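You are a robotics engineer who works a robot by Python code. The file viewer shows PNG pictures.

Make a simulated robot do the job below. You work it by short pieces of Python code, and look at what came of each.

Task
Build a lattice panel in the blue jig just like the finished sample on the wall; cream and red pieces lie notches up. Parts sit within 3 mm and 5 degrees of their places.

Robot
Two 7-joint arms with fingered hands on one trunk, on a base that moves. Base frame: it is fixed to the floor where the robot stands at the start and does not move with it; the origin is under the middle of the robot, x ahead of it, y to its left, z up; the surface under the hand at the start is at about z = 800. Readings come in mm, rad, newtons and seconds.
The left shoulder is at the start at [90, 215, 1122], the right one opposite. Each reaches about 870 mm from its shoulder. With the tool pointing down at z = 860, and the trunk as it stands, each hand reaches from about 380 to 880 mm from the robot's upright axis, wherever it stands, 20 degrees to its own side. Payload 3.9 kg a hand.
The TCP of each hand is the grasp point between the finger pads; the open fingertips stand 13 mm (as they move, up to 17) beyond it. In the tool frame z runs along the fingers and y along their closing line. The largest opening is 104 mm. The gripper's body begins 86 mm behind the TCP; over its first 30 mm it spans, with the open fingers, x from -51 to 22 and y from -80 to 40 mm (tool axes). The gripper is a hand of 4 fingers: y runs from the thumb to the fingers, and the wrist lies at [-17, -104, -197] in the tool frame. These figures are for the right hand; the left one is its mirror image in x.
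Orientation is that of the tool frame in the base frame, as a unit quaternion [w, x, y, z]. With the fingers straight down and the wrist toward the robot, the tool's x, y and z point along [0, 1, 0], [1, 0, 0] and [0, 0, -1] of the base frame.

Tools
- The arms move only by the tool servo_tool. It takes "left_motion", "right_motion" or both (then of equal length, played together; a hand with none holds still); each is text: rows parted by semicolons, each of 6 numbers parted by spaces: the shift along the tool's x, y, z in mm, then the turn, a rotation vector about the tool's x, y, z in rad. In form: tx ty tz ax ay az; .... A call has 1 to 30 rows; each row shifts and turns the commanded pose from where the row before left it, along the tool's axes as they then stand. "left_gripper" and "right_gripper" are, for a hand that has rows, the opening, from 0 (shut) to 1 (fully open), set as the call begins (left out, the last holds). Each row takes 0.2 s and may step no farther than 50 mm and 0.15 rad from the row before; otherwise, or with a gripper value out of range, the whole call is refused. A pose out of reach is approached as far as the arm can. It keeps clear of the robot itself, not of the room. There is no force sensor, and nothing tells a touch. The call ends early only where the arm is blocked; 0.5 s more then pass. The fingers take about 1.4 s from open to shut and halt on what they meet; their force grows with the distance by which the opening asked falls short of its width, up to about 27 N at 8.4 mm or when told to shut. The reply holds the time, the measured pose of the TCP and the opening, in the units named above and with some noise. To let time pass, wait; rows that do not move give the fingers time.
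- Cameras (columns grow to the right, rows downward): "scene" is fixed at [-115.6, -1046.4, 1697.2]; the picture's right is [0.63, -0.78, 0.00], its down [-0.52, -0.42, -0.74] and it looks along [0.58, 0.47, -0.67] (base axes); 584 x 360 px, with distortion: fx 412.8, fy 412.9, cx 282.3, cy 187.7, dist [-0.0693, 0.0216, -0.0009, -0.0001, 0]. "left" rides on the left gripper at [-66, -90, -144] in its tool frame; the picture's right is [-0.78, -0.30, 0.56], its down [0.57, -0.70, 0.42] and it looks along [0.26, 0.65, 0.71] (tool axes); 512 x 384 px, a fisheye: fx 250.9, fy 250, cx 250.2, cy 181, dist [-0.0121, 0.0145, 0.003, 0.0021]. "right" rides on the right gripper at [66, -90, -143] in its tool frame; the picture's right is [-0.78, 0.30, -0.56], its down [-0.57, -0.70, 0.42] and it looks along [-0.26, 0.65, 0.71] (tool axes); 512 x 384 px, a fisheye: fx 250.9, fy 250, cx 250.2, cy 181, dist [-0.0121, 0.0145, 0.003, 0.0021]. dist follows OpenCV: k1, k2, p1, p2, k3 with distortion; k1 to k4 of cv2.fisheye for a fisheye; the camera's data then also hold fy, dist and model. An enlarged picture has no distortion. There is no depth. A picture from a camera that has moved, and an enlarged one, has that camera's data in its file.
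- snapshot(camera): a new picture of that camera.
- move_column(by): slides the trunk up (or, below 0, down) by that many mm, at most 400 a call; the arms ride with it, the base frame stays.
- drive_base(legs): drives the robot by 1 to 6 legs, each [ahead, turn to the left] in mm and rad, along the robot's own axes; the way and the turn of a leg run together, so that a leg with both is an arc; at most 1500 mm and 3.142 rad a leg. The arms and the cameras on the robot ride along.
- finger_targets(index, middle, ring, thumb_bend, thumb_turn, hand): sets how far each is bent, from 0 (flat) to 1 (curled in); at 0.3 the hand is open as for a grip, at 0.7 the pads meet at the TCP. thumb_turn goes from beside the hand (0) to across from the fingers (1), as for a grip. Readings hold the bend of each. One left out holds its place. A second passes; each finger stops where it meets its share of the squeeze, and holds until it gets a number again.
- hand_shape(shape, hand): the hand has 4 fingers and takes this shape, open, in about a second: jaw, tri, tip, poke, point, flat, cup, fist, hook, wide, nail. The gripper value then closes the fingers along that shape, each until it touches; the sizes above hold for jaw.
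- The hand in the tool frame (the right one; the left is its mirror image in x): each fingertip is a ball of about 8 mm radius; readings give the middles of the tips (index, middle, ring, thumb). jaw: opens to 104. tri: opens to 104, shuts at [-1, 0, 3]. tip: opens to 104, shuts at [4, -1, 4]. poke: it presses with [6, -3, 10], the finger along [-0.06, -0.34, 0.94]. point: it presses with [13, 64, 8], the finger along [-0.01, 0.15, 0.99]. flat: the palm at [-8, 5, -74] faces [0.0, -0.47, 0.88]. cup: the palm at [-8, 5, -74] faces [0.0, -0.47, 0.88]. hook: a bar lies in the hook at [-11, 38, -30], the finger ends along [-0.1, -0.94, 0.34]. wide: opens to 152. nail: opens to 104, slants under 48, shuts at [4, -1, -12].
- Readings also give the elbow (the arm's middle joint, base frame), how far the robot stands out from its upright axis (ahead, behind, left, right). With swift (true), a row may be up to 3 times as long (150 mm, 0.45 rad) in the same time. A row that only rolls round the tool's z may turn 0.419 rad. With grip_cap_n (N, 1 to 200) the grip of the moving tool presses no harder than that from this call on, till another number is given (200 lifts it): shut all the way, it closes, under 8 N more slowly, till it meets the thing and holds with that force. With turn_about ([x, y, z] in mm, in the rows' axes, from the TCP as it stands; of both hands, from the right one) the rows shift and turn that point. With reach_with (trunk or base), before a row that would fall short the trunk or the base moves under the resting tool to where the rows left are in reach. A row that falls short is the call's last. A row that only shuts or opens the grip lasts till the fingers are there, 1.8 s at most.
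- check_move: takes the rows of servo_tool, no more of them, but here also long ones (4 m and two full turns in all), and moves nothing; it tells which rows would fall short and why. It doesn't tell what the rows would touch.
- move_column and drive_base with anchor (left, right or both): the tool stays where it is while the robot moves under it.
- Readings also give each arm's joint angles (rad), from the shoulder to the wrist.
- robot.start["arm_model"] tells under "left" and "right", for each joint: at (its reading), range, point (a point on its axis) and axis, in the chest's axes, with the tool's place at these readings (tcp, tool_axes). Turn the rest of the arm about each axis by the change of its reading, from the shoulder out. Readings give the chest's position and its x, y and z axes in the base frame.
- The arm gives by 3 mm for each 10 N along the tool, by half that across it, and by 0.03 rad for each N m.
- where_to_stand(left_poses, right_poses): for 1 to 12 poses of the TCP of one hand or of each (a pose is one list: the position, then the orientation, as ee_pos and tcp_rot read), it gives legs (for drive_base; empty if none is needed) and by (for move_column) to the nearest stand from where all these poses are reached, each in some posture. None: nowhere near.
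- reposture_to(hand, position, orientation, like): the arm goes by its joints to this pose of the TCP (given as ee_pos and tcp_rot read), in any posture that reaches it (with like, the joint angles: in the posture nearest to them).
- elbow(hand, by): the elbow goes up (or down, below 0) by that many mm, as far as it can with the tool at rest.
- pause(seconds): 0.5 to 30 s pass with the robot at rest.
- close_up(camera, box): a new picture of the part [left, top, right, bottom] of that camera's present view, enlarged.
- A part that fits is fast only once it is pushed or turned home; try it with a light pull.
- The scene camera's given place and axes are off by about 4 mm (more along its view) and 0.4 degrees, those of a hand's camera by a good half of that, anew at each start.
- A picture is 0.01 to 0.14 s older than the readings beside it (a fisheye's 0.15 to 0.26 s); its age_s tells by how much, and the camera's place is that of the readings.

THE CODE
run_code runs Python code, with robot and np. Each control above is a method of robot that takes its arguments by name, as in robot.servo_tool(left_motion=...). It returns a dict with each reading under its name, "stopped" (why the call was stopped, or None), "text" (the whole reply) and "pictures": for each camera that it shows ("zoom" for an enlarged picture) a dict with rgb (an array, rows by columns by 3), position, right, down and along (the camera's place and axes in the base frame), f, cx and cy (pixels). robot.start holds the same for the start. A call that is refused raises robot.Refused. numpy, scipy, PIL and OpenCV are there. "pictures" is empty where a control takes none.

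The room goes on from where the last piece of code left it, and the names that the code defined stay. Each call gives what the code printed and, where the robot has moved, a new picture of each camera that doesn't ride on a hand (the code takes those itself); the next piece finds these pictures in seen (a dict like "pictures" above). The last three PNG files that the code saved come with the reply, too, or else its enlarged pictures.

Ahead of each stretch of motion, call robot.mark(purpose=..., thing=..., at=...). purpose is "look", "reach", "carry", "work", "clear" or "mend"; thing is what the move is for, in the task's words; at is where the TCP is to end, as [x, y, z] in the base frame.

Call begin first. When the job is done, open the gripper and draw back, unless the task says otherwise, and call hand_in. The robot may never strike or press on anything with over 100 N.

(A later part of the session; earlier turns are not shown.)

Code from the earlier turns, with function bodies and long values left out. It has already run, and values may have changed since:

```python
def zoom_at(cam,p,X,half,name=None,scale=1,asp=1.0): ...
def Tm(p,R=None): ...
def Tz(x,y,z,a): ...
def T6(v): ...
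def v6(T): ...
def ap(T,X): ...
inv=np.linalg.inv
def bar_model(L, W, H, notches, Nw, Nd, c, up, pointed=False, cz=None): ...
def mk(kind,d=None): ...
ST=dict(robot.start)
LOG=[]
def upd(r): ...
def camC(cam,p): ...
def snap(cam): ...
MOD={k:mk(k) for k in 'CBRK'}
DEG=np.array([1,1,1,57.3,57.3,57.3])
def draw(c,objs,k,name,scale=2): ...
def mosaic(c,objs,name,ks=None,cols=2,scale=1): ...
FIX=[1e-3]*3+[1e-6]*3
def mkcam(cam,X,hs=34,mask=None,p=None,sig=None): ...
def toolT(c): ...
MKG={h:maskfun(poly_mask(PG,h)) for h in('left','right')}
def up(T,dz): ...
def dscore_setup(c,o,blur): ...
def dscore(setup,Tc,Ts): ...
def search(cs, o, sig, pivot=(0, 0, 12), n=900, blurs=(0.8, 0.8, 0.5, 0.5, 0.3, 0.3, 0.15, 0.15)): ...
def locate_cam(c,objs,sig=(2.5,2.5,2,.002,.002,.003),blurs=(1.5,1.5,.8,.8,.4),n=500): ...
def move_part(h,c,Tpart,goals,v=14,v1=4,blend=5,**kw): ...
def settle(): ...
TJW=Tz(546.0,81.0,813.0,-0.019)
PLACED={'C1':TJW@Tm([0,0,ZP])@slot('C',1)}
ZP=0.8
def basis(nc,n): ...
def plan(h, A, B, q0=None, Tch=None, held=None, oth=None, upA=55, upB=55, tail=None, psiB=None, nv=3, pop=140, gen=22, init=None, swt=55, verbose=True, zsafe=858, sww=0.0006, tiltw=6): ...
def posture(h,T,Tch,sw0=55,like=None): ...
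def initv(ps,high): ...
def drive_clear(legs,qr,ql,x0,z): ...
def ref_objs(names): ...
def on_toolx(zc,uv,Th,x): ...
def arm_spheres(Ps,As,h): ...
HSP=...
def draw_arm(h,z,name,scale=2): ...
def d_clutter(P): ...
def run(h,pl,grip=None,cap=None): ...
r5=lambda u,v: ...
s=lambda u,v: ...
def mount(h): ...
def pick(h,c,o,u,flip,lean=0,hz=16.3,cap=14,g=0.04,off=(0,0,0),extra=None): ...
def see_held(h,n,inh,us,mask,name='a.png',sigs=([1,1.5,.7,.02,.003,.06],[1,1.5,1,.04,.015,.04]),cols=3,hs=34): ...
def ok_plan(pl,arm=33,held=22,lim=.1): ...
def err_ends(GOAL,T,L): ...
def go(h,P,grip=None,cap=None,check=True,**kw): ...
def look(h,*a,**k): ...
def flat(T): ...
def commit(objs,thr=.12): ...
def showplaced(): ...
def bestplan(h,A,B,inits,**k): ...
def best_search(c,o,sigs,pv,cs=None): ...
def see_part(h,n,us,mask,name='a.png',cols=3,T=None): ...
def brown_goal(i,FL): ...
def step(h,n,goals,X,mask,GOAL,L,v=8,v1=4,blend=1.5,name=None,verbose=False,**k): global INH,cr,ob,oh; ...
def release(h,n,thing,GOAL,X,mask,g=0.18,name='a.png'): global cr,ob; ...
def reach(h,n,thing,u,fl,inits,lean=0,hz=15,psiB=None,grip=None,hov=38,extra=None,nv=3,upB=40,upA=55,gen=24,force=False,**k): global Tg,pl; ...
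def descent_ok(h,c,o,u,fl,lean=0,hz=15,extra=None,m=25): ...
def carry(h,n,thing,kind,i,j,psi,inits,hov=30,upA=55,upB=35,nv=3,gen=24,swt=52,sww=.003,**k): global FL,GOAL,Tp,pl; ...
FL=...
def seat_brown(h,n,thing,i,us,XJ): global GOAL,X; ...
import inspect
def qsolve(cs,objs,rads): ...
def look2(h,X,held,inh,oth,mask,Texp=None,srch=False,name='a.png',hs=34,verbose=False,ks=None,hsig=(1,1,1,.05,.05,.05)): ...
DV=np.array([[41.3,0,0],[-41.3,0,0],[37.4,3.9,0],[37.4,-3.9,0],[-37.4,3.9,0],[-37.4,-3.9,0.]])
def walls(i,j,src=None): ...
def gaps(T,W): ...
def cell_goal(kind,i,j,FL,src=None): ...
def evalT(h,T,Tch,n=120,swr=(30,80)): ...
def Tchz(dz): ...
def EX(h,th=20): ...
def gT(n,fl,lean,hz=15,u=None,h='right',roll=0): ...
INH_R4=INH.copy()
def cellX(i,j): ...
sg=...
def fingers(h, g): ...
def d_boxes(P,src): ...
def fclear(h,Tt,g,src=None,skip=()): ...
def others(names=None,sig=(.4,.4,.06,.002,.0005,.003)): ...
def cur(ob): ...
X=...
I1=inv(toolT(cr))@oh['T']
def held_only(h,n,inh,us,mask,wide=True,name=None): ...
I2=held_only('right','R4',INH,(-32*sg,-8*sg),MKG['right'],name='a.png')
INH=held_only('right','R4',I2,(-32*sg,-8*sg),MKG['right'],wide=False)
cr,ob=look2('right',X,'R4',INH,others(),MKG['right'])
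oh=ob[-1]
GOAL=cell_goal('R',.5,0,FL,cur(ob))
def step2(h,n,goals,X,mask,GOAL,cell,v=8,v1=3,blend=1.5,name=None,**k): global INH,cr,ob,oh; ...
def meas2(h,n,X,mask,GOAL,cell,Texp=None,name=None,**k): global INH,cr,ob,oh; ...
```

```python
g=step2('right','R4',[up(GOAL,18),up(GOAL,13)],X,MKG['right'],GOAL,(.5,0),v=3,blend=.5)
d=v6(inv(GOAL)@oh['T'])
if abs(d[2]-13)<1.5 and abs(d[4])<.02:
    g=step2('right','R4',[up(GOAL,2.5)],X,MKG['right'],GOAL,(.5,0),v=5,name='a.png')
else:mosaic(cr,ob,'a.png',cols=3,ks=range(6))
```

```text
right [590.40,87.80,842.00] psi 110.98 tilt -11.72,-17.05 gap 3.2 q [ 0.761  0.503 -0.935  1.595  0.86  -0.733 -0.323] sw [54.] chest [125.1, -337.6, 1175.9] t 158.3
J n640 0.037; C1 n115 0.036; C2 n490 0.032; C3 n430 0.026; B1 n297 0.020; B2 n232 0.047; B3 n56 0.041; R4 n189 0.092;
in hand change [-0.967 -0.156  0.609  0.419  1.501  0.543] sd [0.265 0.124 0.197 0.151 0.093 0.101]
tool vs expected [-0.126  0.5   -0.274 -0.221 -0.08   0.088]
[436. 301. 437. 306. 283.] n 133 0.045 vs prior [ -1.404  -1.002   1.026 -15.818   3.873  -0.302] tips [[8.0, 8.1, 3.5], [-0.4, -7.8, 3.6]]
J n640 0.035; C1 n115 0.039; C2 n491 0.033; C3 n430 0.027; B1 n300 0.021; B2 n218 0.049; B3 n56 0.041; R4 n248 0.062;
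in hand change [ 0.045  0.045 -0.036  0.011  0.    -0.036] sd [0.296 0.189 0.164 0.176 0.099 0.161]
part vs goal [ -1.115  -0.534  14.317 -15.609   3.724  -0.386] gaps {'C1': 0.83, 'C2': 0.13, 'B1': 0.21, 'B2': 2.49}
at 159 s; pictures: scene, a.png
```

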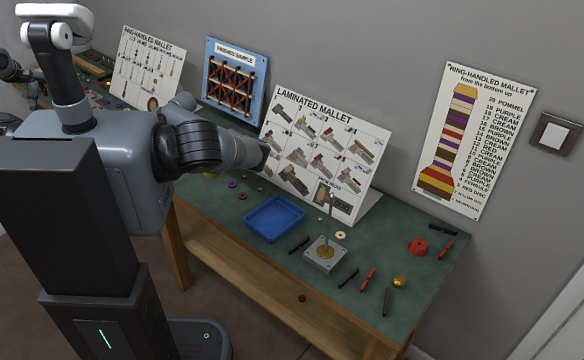

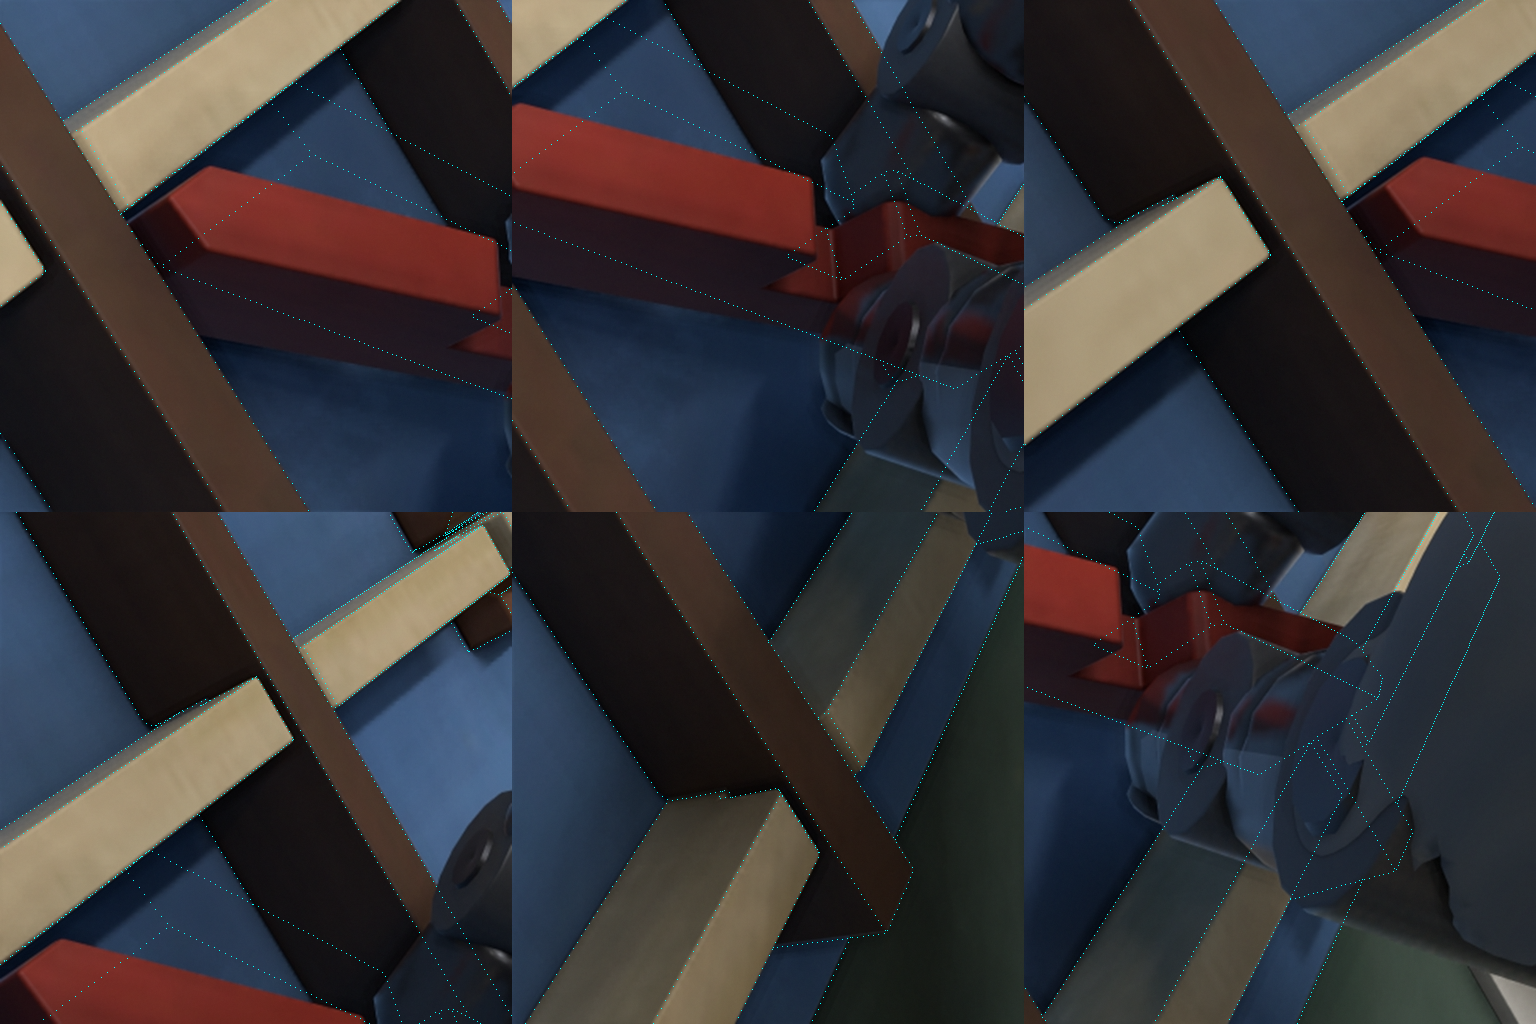

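```python
def refit(c,objs,pitches=(0,),yaws=(0,),sig=(.5,.6,.5,.04,.02,.025),gu=None):
    oh=objs[-1];T=oh['Tp'];R=[]
    for pt in pitches:
        for yw in yaws:
            o=dict(name=oh['name'],m=oh['m'],T=T@Tm([gu,0,12])@T6([0,0,0,0,pt,yw])@Tm([-gu,0,-12]),sig=[3,3,3,.1,.1,.1])
            search([c],o,list(sig),pivot=(gu,0,12),n=600,blurs=(1.,1.,.6,.6,.4,.4,.25,.15))
            c2=dict(c);oo=[dict(k,sig=FIX,T0=k['T']) for k in objs[:-1]]+[o];c2['sig']=FIX;c2['T0']=c['T'];qsolve([c2],oo,(.5,.35,.25));R.append((o['n']/(1+(o['med']/.05)**2),o['n'],o['med'],o['T']))
    R.sort(key=lambda r:-r[0]);print([(r[1],r[2]) for r in R]);return R[0][3]
oh['Tp']=toolT(cr)@INH;gu=ap(inv(INH),[3.7,0,3.5])[0]
Tn=refit(cr,ob,pitches=np.radians([-4,-8,-12,4,8,12]),gu=gu);oh=dict(name='R4',m=MOD['R'],T=Tn,sig=[3,3,3,.1,.1,.1]);ob=ob[:-1]+[oh];print(qsolve([cr],ob,(.4,.3,.25,.25)));mosaic(cr,ob,'a.png',cols=3,ks=range(6))
print(v6(inv(GOAL)@oh['T'])*DEG,v6(inv(INH)@inv(toolT(cr))@oh['T'])*DEG);print(ap(inv(TJW)@oh['T'],DV).round(2));W=walls(.5,0,cur(ob));print([w[0] for w in W],gaps(oh['T'],W))
pL=snap('left');zoom_at('left',pL,ap(GOAL,[20*sg,0,17]),20,'b.png',2);
```

```text
[(334, 0.072), (333, 0.072), (219, 0.056), (227, 0.084), (194, 0.079), (204, 0.082)]
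J d [-0. -0.  0.  0. -0.  0.] sd [0. 0. 0. 0. 0. 0.]  | n640 med 0.036
C1 d [ 0.11  0.28  0.02  0.04 -0.    0.01] sd [0.08 0.06 0.06 0.09 0.03 0.05]  | n115 med 0.037
C2 d [-0.1   0.13 -0.04 -0.19 -0.02 -0.11] sd [0.02 0.02 0.03 0.07 0.02 0.01]  | n490 med 0.035
C3 d [ 0.07 -0.02  0.    0.12  0.    0.03] sd [0.07 0.03 0.05 0.07 0.02 0.01]  | n430 med 0.027
B1 d [ 0.07 -0.15 -0.01 -0.22 -0.   -0.06] sd [0.02 0.02 0.04 0.08 0.02 0.02]  | n301 med 0.021
B2 d [ 0.21  0.21  0.02 -0.05  0.   -0.09] sd [0.03 0.07 0.04 0.1  0.03 0.05]  | n240 med 0.046
B3 d [-0.14 -0.08  0.    0.18  0.    0.11] sd [0.05 0.02 0.06 0.07 0.03 0.04]  | n57 med 0.042
R4 d [ 0.32  0.14 -0.36 -0.1  -0.17 -0.08] sd [0.21 0.1  0.22 0.14 0.17 0.1 ]  | n323 med 0.078
cam right [-0.01  0.17  0.05  0.03  0.01  0.04]

[  0.903  -0.375  13.422   0.766 -12.226  -1.149] [  0.653  -0.811   0.076   0.572 -12.075  -1.094]
[[ 64.24  28.13  22.96]
 [  5.92 -27.69   5.48]
 [ 58.78  28.3   22.2 ]
 [ 64.19  22.68  22.08]
 [  5.97 -22.25   6.37]
 [ 11.38 -27.87   6.25]]
['C1', 'C2', 'B1', 'B2'] [-0.053  1.871  2.362  1.539]
at 159 s; pictures: a.png, b.png
```

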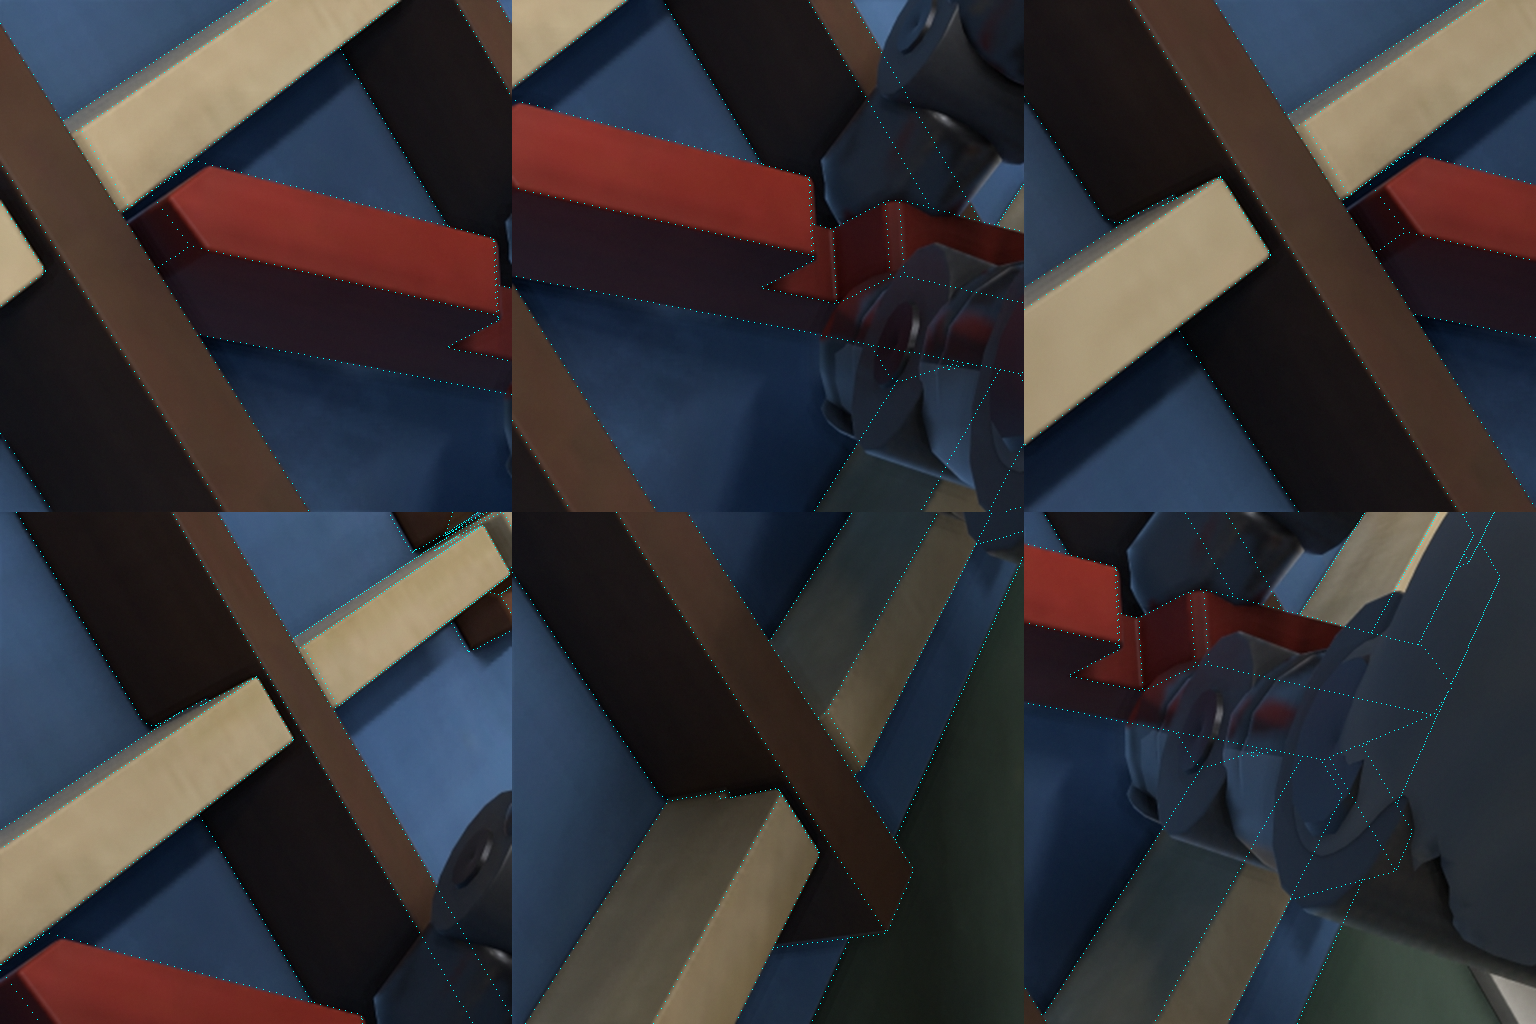

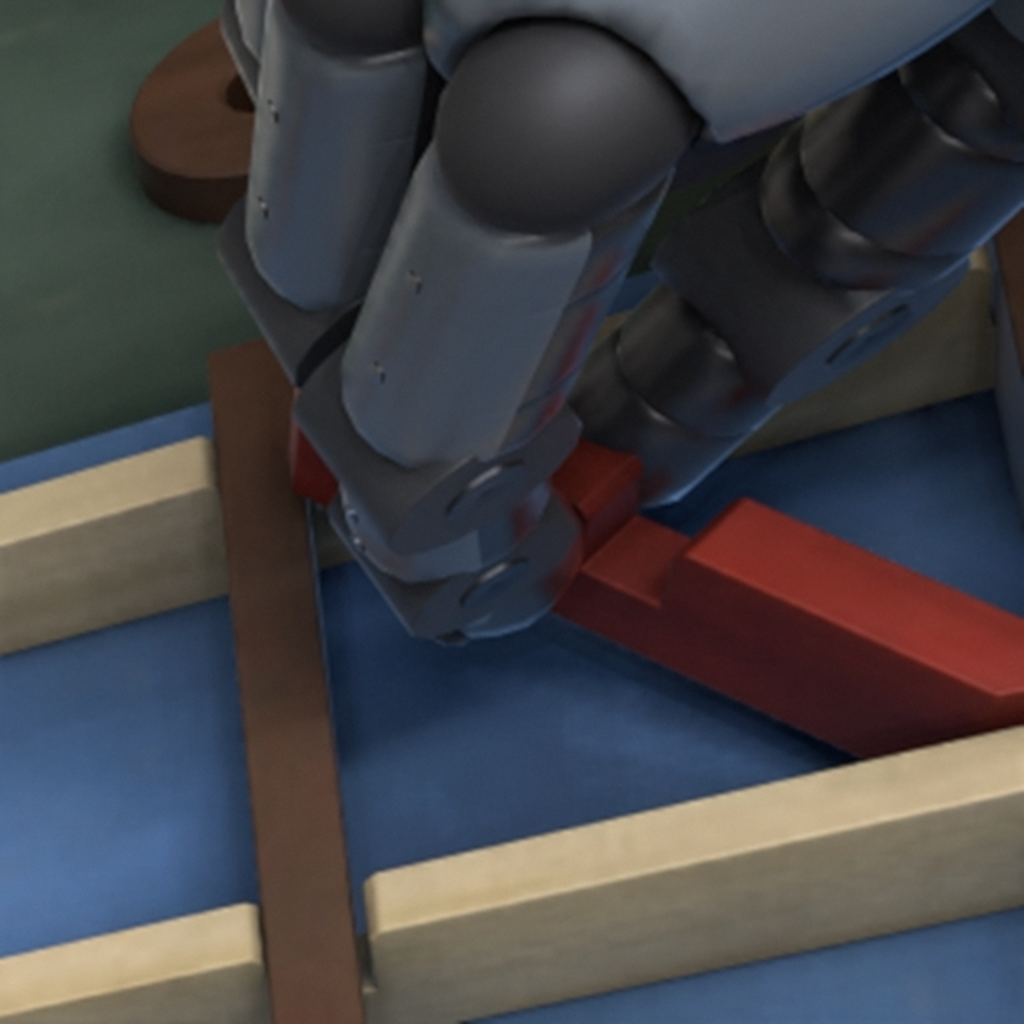

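```python
T0=toolT(cr)@INH;R=[]
for pt in(-5,-6,-7,-8,-9,-10):
  for yw in(-2,-1,0,1):
    o=dict(name='R4',m=MOD['R'],T=T0@Tm([gu,0,12])@T6([0,0,0,0,np.radians(pt),np.radians(yw)])@Tm([-gu,0,-12]),sig=[1,1,1,.05,.05,.05])
    c2=dict(cr);oo=[dict(k,sig=FIX,T0=k['T']) for k in ob[:-1]]+[o];c2['sig']=FIX;c2['T0']=cr['T'];qsolve([c2],oo,(1.2,.9,.6,.45,.35,.25));R.append((o['n']/(1+(o['med']/.05)**2),o['n'],o['med'],o['T']))
R.sort(key=lambda r:-r[0]);print([(r[1],r[2]) for r in R[:8]])
oh=dict(name='R4',m=MOD['R'],T=R[0][3],sig=[3,3,3,.1,.1,.1]);ob=ob[:-1]+[oh];qsolve([cr],ob,(.4,.3,.25,.25));mosaic(cr,ob,'a.png',cols=3,ks=range(3))
print(v6(inv(GOAL)@oh['T'])*DEG,v6(inv(INH)@inv(toolT(cr))@oh['T'])*DEG);print(ap(inv(TJW)@oh['T'],DV).round(2));W=walls(.5,0,cur(ob));print([w[0] for w in W],gaps(oh['T'],W))
cl=mkcam('left',[ap(GOAL,[30,0,17]),ap(GOAL,[-25,0,17]),ap(TJW,[-34,34,10]),ap(TJW,[-68,110,8]),ap(TJW,[68,110,8])],hs=20)
cl['sig']=[3,3,3,.003,.003,.003];ol=[dict(k,sig=FIX,T0=k['T']) for k in ob[:-1]];locate_cam(cl,ol,sig=(2,2,2,.0015,.0015,.002));print(qsolve([cl],ol,(.9,.7,.5,.4,.3)));mosaic(cl,ol+[oh],'b.png',cols=2,ks=range(2),scale=2)
```

```text
[(373, 0.052), (373, 0.052), (373, 0.052), (373, 0.052), (373, 0.052), (372, 0.052), (373, 0.053), (373, 0.053)]
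[  2.762   0.583  11.774   0.182 -10.547  -0.153] [  2.507   0.143  -1.582  -0.012 -10.392  -0.1  ]
[[ 64.52  30.83  20.13]
 [  6.92 -26.41   5.02]
 [ 59.05  30.89  19.43]
 [ 64.55  25.36  19.41]
 [  6.89 -20.94   5.74]
 [ 12.39 -26.47   5.72]]
['C1', 'C2', 'B1', 'B2'] [-0.353  2.835  3.757 -1.051]
J d [-0.  0. -0. -0.  0.  0.] sd [0. 0. 0. 0. 0. 0.]  | n874 med 0.098
C1 d [-0. -0.  0. -0. -0. -0.] sd [0. 0. 0. 0. 0. 0.]  | n491 med 0.113
C2 d [ 0.  0.  0. -0.  0. -0.] sd [0. 0. 0. 0. 0. 0.]  | n666 med 0.130
C3 d [ 0. -0. -0.  0.  0. -0.] sd [0. 0. 0. 0. 0. 0.]  | n358 med 0.053
B1 d [ 0.  0. -0. -0.  0.  0.] sd [0. 0. 0. 0. 0. 0.]  | n188 med 0.153
B2 d [-0.  0. -0. -0. -0.  0.] sd [0. 0. 0. 0. 0. 0.]  | n357 med 0.185
B3 d [ 0.  0.  0.  0. -0. -0.] sd [0. 0. 0. 0. 0. 0.] 
cam left [-0.83 -0.15  0.86 -0.03  0.15 -0.04]
at 159 s; pictures: a.png
```

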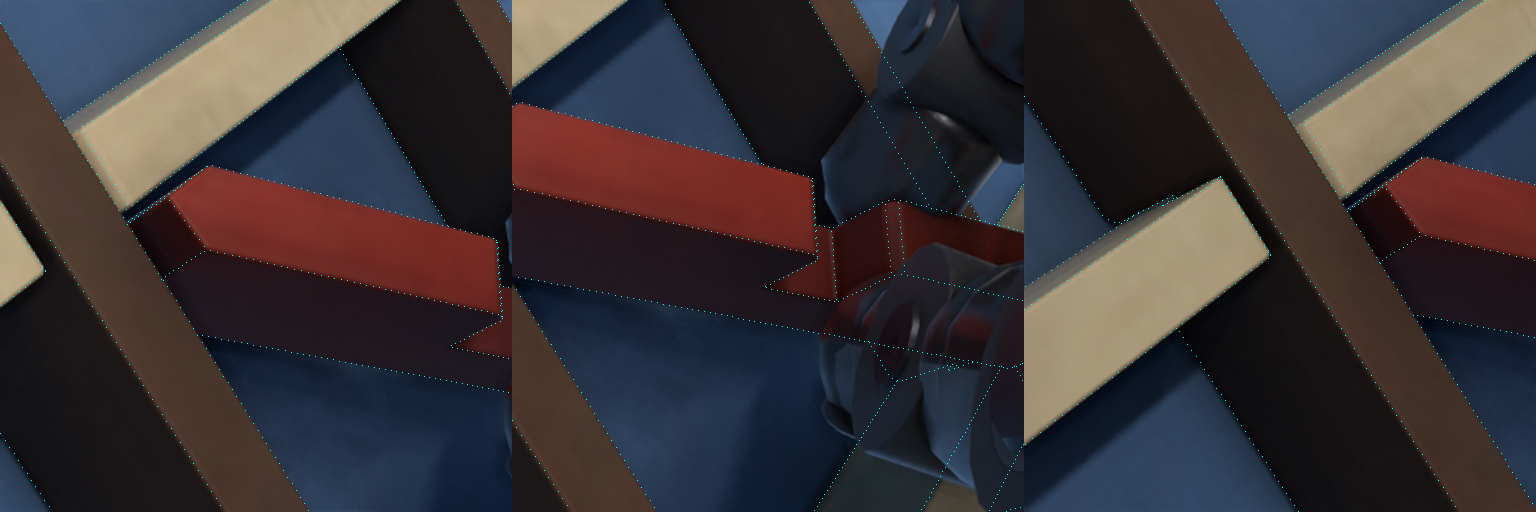

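```python
def dpose(GOAL,sg,off,h,pitch):
    # off>0: shifted toward the short (gripped) end; pitch>0: long end down
    return GOAL@Tm([sg*off,0,h])@T6([0,0,0,0,-sg*np.radians(pitch),0])
def tips(T,W):
    out=[]
    for s in(-sg,sg):
        V=DV[DV[:,0]*s>0];g=np.array([(q*ap(inv(Tw)@T,V)[:,1]-3.9).min() for n,Tw,q in W]);k=np.argsort(g)[:2]
        out.append(({W[i][0]:round(float(g[i]),2) for i in k},'z %.1f'%(ap(inv(TJW)@T,V)[:,2].min()-ZP)))
    return out
robot.mark(purpose='mend',thing='first red diagonal',at=[float(v) for v in (up(GOAL,2.5)@inv(inv(toolT(cr))@oh['T']))[:3,3]])
g=step2('right','R4',[up(oh['T'],1.2),dpose(GOAL,sg,-.4,16.6,3.5)],X,MKG['right'],GOAL,(.5,0),v=3,blend=.5,name='a.png')
print(tips(oh['T'],walls(.5,0,cur(ob))))
```

```text
right [588.80,86.20,844.80] psi 110.17 tilt -8.74,-10.54 gap 3.2 q [ 0.833  0.49  -0.925  1.534  1.03  -0.831 -0.356] sw [56.] chest [125.2, -337.3, 1175.9] t 159.9
J n604 0.056; C1 n103 0.156; C2 n384 0.065; C3 n423 0.033; B1 n349 0.032; B2 n282 0.043; B3 n73 0.029; R4 n372 0.043;
in hand change [ 0.312  0.467 -0.899  1.169 -1.777 -1.028] sd [0.155 0.077 0.174 0.108 0.128 0.084]
tool vs expected [ 0.038 -0.588  0.676  0.069  0.16  -0.341]
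[542. 541. 548. 543. 550.] n 210 0.043 vs prior [-0.089  0.281 -0.458  1.5   -2.148 -1.303] tips [[7.3, 9.4, 4.4], [-0.3, -8.9, 3.1]]
J n604 0.058; C1 n102 0.137; C2 n384 0.065; C3 n423 0.032; B1 n339 0.030; B2 n282 0.042; B3 n73 0.030; R4 n365 0.048;
in hand change [-0.503 -0.231  0.576  0.126  0.526  0.188] sd [0.128 0.071 0.15  0.099 0.112 0.08 ]
part vs goal [-1.193 -0.522 15.911  1.607 -4.966 -0.712] gaps {'C1': 0.51, 'C2': 0.15, 'B1': 0.27, 'B2': 2.27}
[({'C2': 0.15, 'B1': 0.27}, 'z 12.3'), ({'C1': 0.51, 'B2': 2.27}, 'z 19.0')]
at 160 s; pictures: scene, a.png
```

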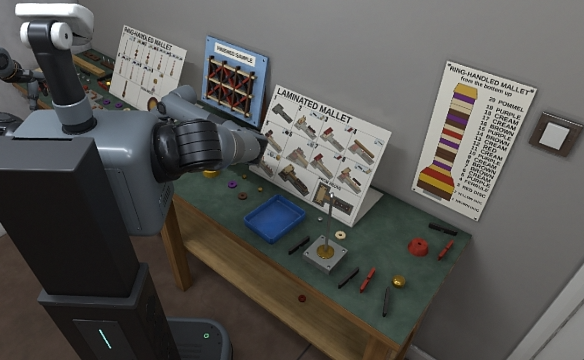

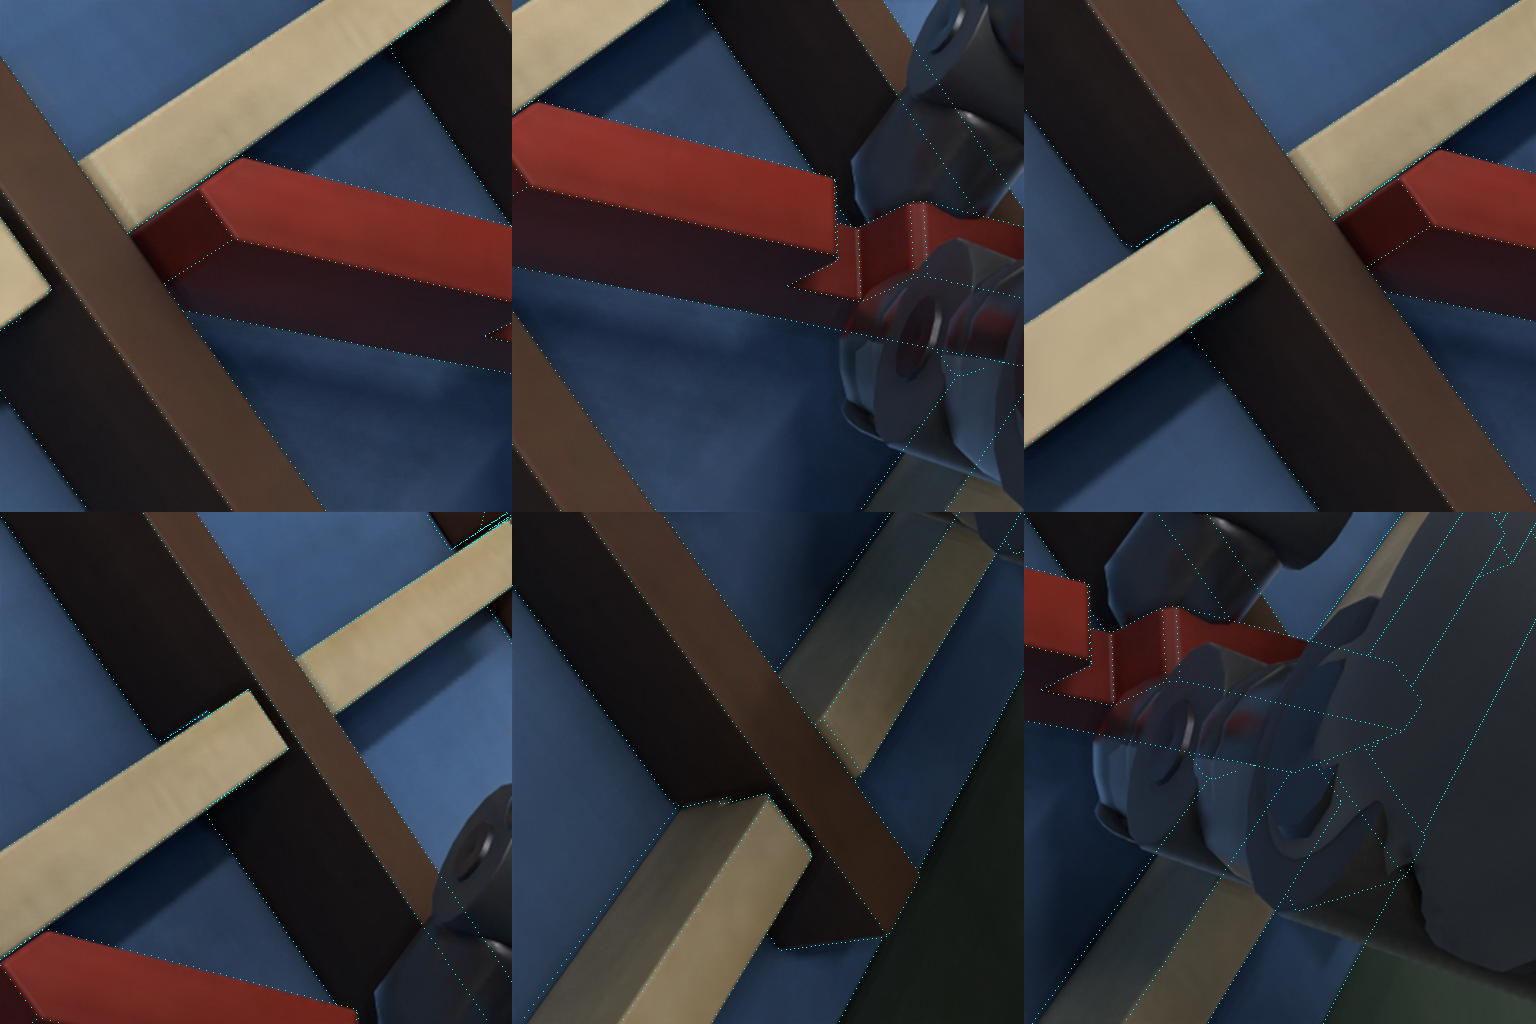

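```python
def loose(ob,sig=(.8,.8,.3,.06,.002,.006)):
    return [ob[0]]+[dict(name=o['name'],m=o['m'],T=o['T'].copy(),sig=list(sig)) for o in ob[1:] if o['name'] in PLACED]+[o for o in ob[1:] if o['name'] not in PLACED]
ob=loose(ob);print(qsolve([cr],ob,(1.,.8,.6,.45,.35,.25,.25)));mosaic(cr,ob,'a.png',cols=3,ks=range(6))
for o_ in ob[1:-1]:print(o_['name'],v6(inv(PLACED[o_['name']])@o_['T'])*DEG)
oh=ob[-1];print(v6(inv(GOAL)@oh['T'])*DEG)
```

```text
J d [-0.  0. -0. -0. -0. -0.] sd [0. 0. 0. 0. 0. 0.]  | n604 med 0.045
C1 d [-0.13 -0.55  0.24 -2.67  0.01  0.08] sd [0.17 0.1  0.23 0.13 0.11 0.06]  | n112 med 0.026
C2 d [ 0.02 -0.15  0.   -0.66 -0.06 -0.  ] sd [0.03 0.03 0.05 0.11 0.04 0.01]  | n490 med 0.050
C3 d [-0.18 -0.07 -0.13  0.06  0.02 -0.02] sd [0.13 0.07 0.13 0.09 0.04 0.02]  | n422 med 0.027
B1 d [ 0.1  -0.03  0.04 -0.18  0.18  0.09] sd [0.03 0.02 0.05 0.09 0.05 0.03]  | n340 med 0.024
B2 d [ 0.1  -0.32  0.26 -0.15  0.01 -0.06] sd [0.03 0.12 0.1  0.14 0.08 0.1 ]  | n283 med 0.030
B3 d [-0.02  0.01 -0.07  0.18  0.   -0.  ] sd [0.14 0.04 0.25 0.09 0.11 0.04]  | n74 med 0.011
R4 d [-0.39 -0.28  0.38  0.2   0.53  0.14] sd [0.15 0.08 0.17 0.11 0.13 0.08]  | n361 med 0.048
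cam right [ 0.14  0.39  0.02  0.07 -0.03  0.13]

C1 [-0.251  0.259  0.232 -2.877  0.005  0.003]
C2 [-0.123 -0.01  -0.045 -0.751 -0.069 -0.112]
C3 [-0.156 -0.116 -0.163  0.147  0.005  0.029]
B1 [-0.111 -0.377  0.022 -0.336  0.198  0.139]
B2 [ 0.107 -0.15   0.395 -0.292  0.038 -0.27 ]
B3 [-0.074 -0.074 -0.061  0.457  0.003  0.104]
[-1.093 -0.501 15.851  1.57  -5.004 -0.745]
at 160 s; pictures: a.png
```

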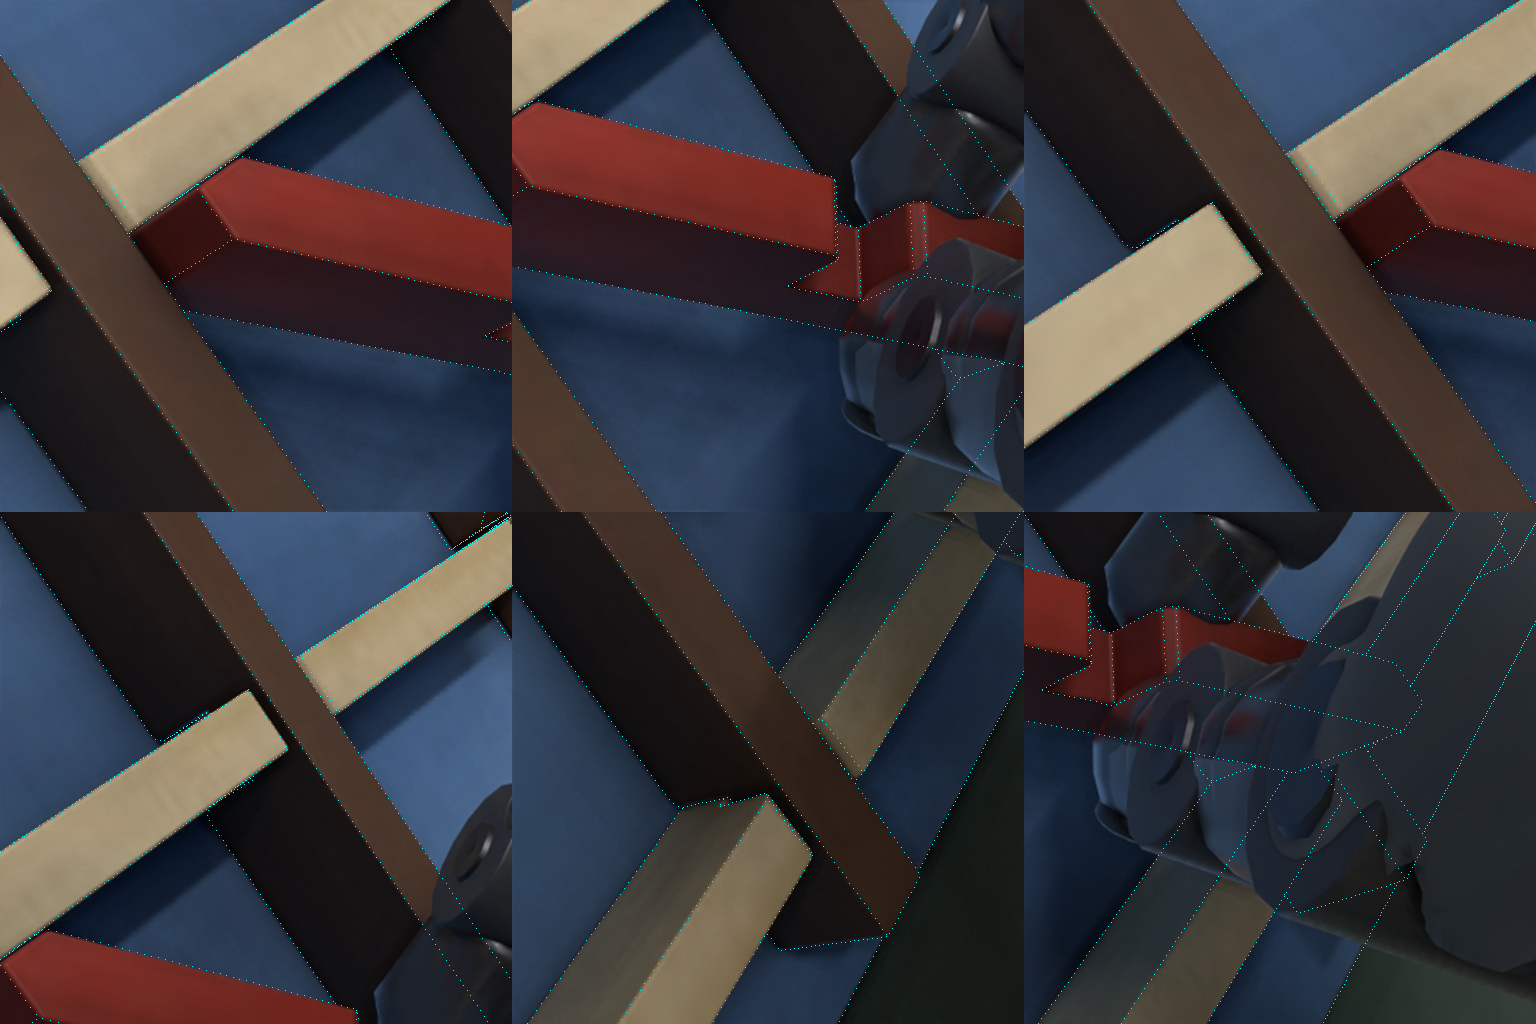

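```python
cl=mkcam('left',[ap(GOAL,[30,0,20]),ap(GOAL,[-25,0,17]),ap(TJW,[-34,34,10]),ap(TJW,[-68,110,8]),ap(TJW,[68,110,8]),ap(TJW,[-68,-100,8])],hs=32)
cl['sig']=[3,3,3,.003,.003,.003];ol=[ob[0]]+[dict(name=k['name'],m=k['m'],T=k['T'].copy(),sig=[.3,.3,.2,.02,.001,.003]) for k in ob[1:-1]];locate_cam(cl,ol,sig=(2,2,2,.0015,.0015,.002));print(qsolve([cl],ol,(.9,.7,.5,.4,.3)));mosaic(cl,ol+[oh],'a.png',cols=3,ks=range(3))
z=zoom_at('left',cl['p'],ap(GOAL,[30,0,20]),14,'b.png',2);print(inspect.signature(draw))
```

```text
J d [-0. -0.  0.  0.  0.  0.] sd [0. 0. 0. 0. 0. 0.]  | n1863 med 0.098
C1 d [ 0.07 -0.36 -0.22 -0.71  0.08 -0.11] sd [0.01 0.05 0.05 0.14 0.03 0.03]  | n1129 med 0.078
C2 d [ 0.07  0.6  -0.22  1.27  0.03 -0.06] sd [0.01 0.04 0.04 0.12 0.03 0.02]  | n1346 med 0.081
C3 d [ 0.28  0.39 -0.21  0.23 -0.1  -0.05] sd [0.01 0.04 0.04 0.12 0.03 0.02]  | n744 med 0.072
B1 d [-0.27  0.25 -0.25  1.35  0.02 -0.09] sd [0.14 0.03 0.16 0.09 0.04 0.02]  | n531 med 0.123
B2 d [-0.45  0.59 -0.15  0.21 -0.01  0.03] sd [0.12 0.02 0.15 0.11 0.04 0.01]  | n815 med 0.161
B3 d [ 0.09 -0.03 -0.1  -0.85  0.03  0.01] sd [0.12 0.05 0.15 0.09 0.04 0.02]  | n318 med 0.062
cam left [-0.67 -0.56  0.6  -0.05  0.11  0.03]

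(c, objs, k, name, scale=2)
at 160 s; pictures: a.png, b.png
```

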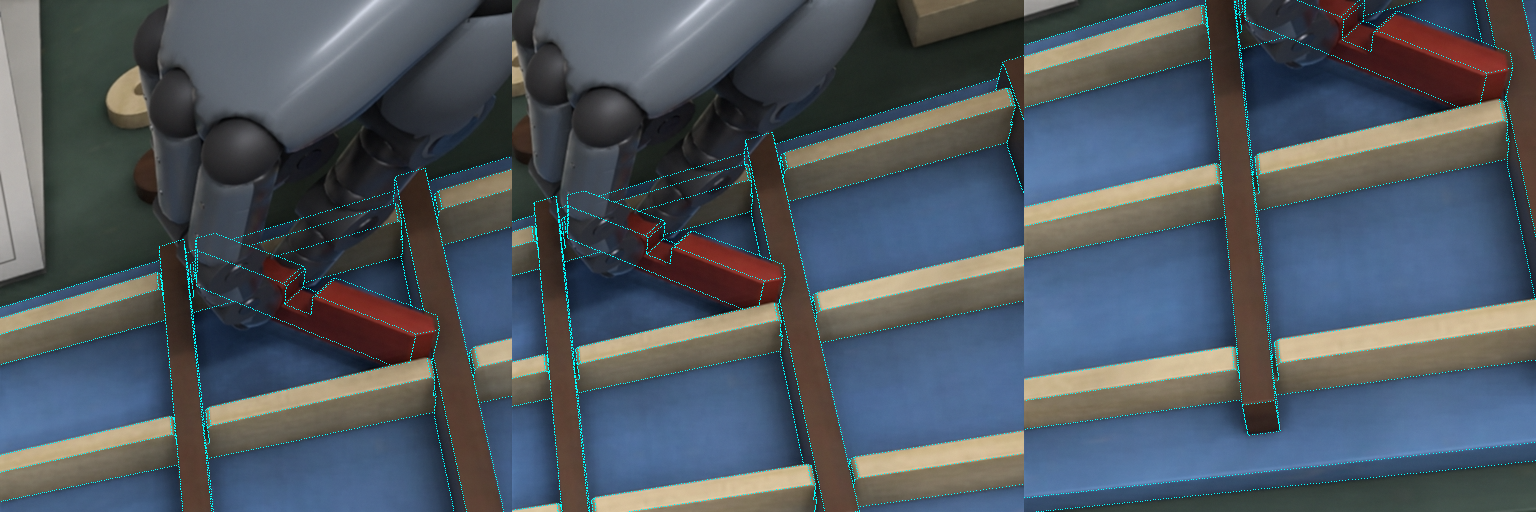

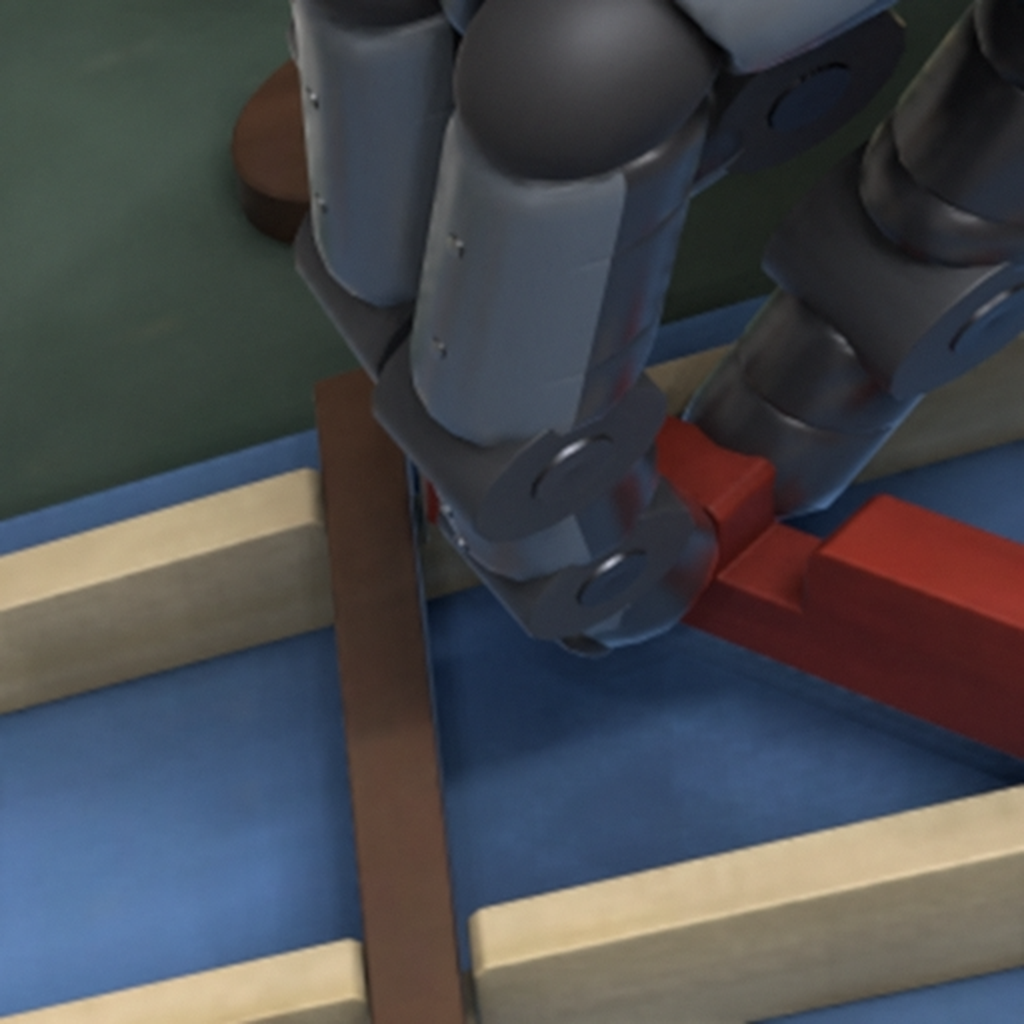

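```python
def sph_mask(h,Tt,g=0,grow=3):
    S=np.r_[fingers(h,g),HSP[2:]*([1,1,1,1] if h=='right' else[-1,1,1,1])];Cs=ap(Tt,S[:,:3]);Rr=S[:,3]+grow
    def f(p,P,uv):
        c0=np.array(p['position'],float);d=P-c0;L=np.linalg.norm(d,axis=1);d=d/L[:,None];t=np.clip(d@(Cs-c0).T,0,L[:,None]);D=np.linalg.norm(c0+t[...,None]*d[:,None]-Cs[None],axis=-1)
        return (D>Rr).all(1)
    return f
cl=mkcam('left',[ap(GOAL,[-15,0,20]),ap(TJW,[-20,34,10]),ap(TJW,[68,70,10]),ap(TJW,[20,-60,10])],hs=32);cl['mask']=sph_mask('right',toolT(cr))
cl['sig']=[3,3,3,.003,.003,.003];ol=[ob[0]]+[dict(name=k['name'],m=k['m'],T=k['T'].copy(),sig=FIX) for k in ob[1:-1]];locate_cam(cl,ol,sig=(2,2,2,.0015,.0015,.002));qsolve([cl],ol,(.9,.7,.5,.4,.3))
oj=loose(ob,(.5,.5,.2,.04,.002,.004));oj[-1]=dict(name='R4',m=MOD['R'],T=oh['T'].copy(),sig=[3,3,3,.1,.1,.1]);cr2=dict(cr)
print(qsolve([cr2,cl],oj,(1.,.8,.6,.45,.35,.3,.3)));print(v6(inv(GOAL)@oj[-1]['T'])*DEG)
draw(cl,oj,0,'a.png',2)
o3=[dict(k,sig=FIX,T0=k['T']) for k in oj[:-1]]+[dict(name='R4',m=MOD['R'],T=oh['T'].copy(),sig=[3,3,3,.005,.005,.005])];cl3=dict(cl,sig=FIX,T0=cl['T']);print(qsolve([cl3],o3,(1.,.8,.6,.45,.35,.3,.3))[-200:]);print(v6(inv(GOAL)@o3[-1]['T'])*DEG)
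print('views',ap(inv(GOAL),cr['T'][:3,3]).round(),ap(inv(GOAL),cl['T'][:3,3]).round())
```

```text
J d [-0. -0.  0.  0.  0.  0.] sd [0. 0. 0. 0. 0. 0.]  | n604 med 0.059 | n892 med 0.123
C1 d [ 0.03 -0.19 -0.15 -0.36  0.05 -0.04] sd [0.01 0.04 0.04 0.1  0.04 0.03]  | n112 med 0.052 | n620 med 0.079
C2 d [ 0.01  0.45  0.02  1.45  0.06 -0.02] sd [0.01 0.04 0.02 0.12 0.01 0.01]  | n349 med 0.062 | n1084 med 0.089
C3 d [ 0.15  0.1   0.11  0.06 -0.04  0.03] sd [0.02 0.02 0.02 0.07 0.01 0.01]  | n422 med 0.026 | n537 med 0.083
B1 d [-0.14  0.12 -0.05  0.5  -0.21 -0.14] sd [0.02 0.02 0.03 0.07 0.02 0.01]  | n339 med 0.049 | n487 med 0.167
B2 d [-0.33  0.65 -0.54  0.05 -0.04  0.04] sd [0.02 0.03 0.03 0.09 0.03 0.02]  | n250 med 0.057 | n510 med 0.146
B3 d [ 0.05 -0.04  0.03 -0.38  0.06 -0.01] sd [0.04 0.01 0.04 0.06 0.03 0.01]  | n73 med 0.066 | n298 med 0.088
R4 d [ 0.79  0.41 -1.01 -0.4  -0.04  0.18] sd [0.02 0.02 0.03 0.08 0.05 0.03]  | n373 med 0.046 | n389 med 0.079
cam right [ 0.02  0.41 -0.    0.07 -0.    0.11]
cam left [-1.42 -0.9   0.71 -0.08  0.18  0.07]

[-0.211 -0.077 14.927  1.16  -5.048 -0.587]
d [ 0. -0. -0. -0.  0.  0.] sd [0. 0. 0. 0. 0. 0.]  | n298 med 0.087
R4 d [ 0.39  0.95 -0.31 -0.23  0.14  0.06] sd [0.29 0.34 0.49 0.15 0.18 0.15]  | n400 med 0.085
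cam left [ 0.  0.  0. -0. -0.  0.]

[-0.667  0.456 15.602  1.343 -4.861 -0.69 ]
views [-116.  -64.  146.] [-224.  256.  389.]
at 160 s; pictures: a.png
```

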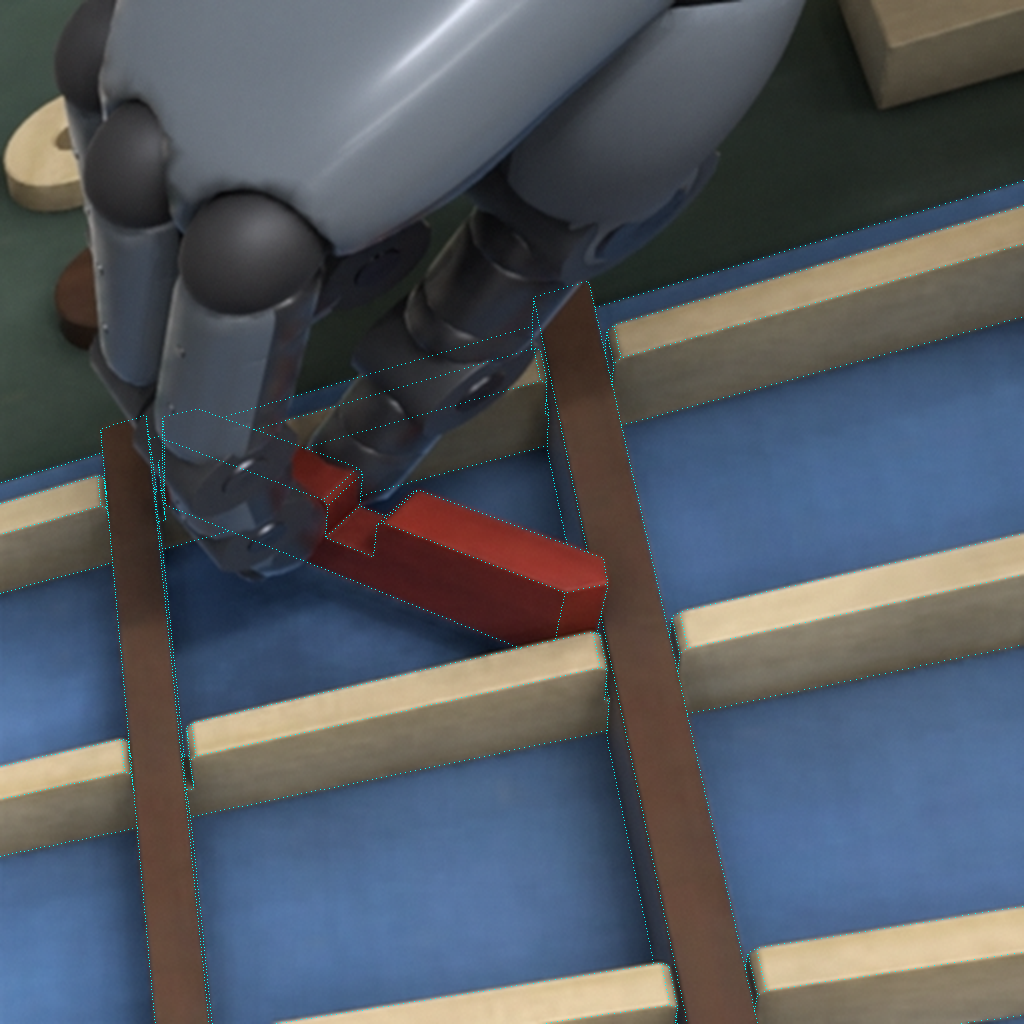

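```python
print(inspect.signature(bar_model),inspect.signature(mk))
def scaled_model(m,dL):
    E=m[0].copy();E[...,0]+=np.where(np.abs(E[...,0])>20,np.sign(E[...,0])*dL/2,0)
    Hs=[]
    for V in m[1]:
        V=np.array(V,float).copy();V[...,0]+=np.where(np.abs(V[...,0])>20,np.sign(V[...,0])*dL/2,0);Hs.append(V)
    return (E,Hs)
print([np.shape(v) for v in MOD['R'][1]],MOD['R'][1][0][:3])
KEEP=[]
for dL in(0,.3,.6,.9,1.2):
    m=scaled_model(MOD['R'],dL);KEEP.append(m)
    a=[dict(k,sig=FIX,T0=k['T']) for k in ob[:-1]]+[dict(name='R4',m=m,T=oh['T'].copy(),sig=[3,3,3,.1,.1,.1])];ca=dict(cr,sig=FIX,T0=cr['T']);qsolve([ca],a,(.6,.45,.35,.25,.25))
    b=[dict(k,sig=FIX,T0=k['T']) for k in oj[:-1]]+[dict(name='R4',m=m,T=oj[-1]['T'].copy(),sig=[3,3,3,.1,.1,.1])];t=qsolve([dict(cr2,sig=FIX,T0=cr2['T']),dict(cl,sig=FIX,T0=cl['T'])],b,(.6,.45,.35,.25,.25))
    print(dL,a[-1]['n'],a[-1]['med'],(v6(inv(GOAL)@a[-1]['T'])*DEG).round(2),'joint',(v6(inv(GOAL)@b[-1]['T'])*DEG).round(2),[l for l in t.split('\n') if l.startswith('R4')][0][-36:])
```

```text
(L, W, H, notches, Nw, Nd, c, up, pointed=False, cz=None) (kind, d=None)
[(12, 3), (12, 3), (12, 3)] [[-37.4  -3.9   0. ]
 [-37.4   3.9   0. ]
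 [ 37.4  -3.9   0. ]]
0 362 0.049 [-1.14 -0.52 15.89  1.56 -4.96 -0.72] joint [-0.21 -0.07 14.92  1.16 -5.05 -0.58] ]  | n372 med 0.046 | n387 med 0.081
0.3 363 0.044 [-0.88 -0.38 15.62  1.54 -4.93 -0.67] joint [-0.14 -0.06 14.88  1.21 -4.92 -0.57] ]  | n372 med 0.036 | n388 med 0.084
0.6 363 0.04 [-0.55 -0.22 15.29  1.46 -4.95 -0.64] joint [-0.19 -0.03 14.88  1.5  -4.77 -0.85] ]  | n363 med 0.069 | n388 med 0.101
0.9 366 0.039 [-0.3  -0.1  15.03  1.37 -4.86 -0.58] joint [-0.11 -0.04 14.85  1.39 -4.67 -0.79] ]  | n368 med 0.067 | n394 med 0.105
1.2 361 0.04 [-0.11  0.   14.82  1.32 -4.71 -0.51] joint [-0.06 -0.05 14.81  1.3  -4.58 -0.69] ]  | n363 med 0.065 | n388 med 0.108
at 160 s; pictures: none, as the robot has not moved
```

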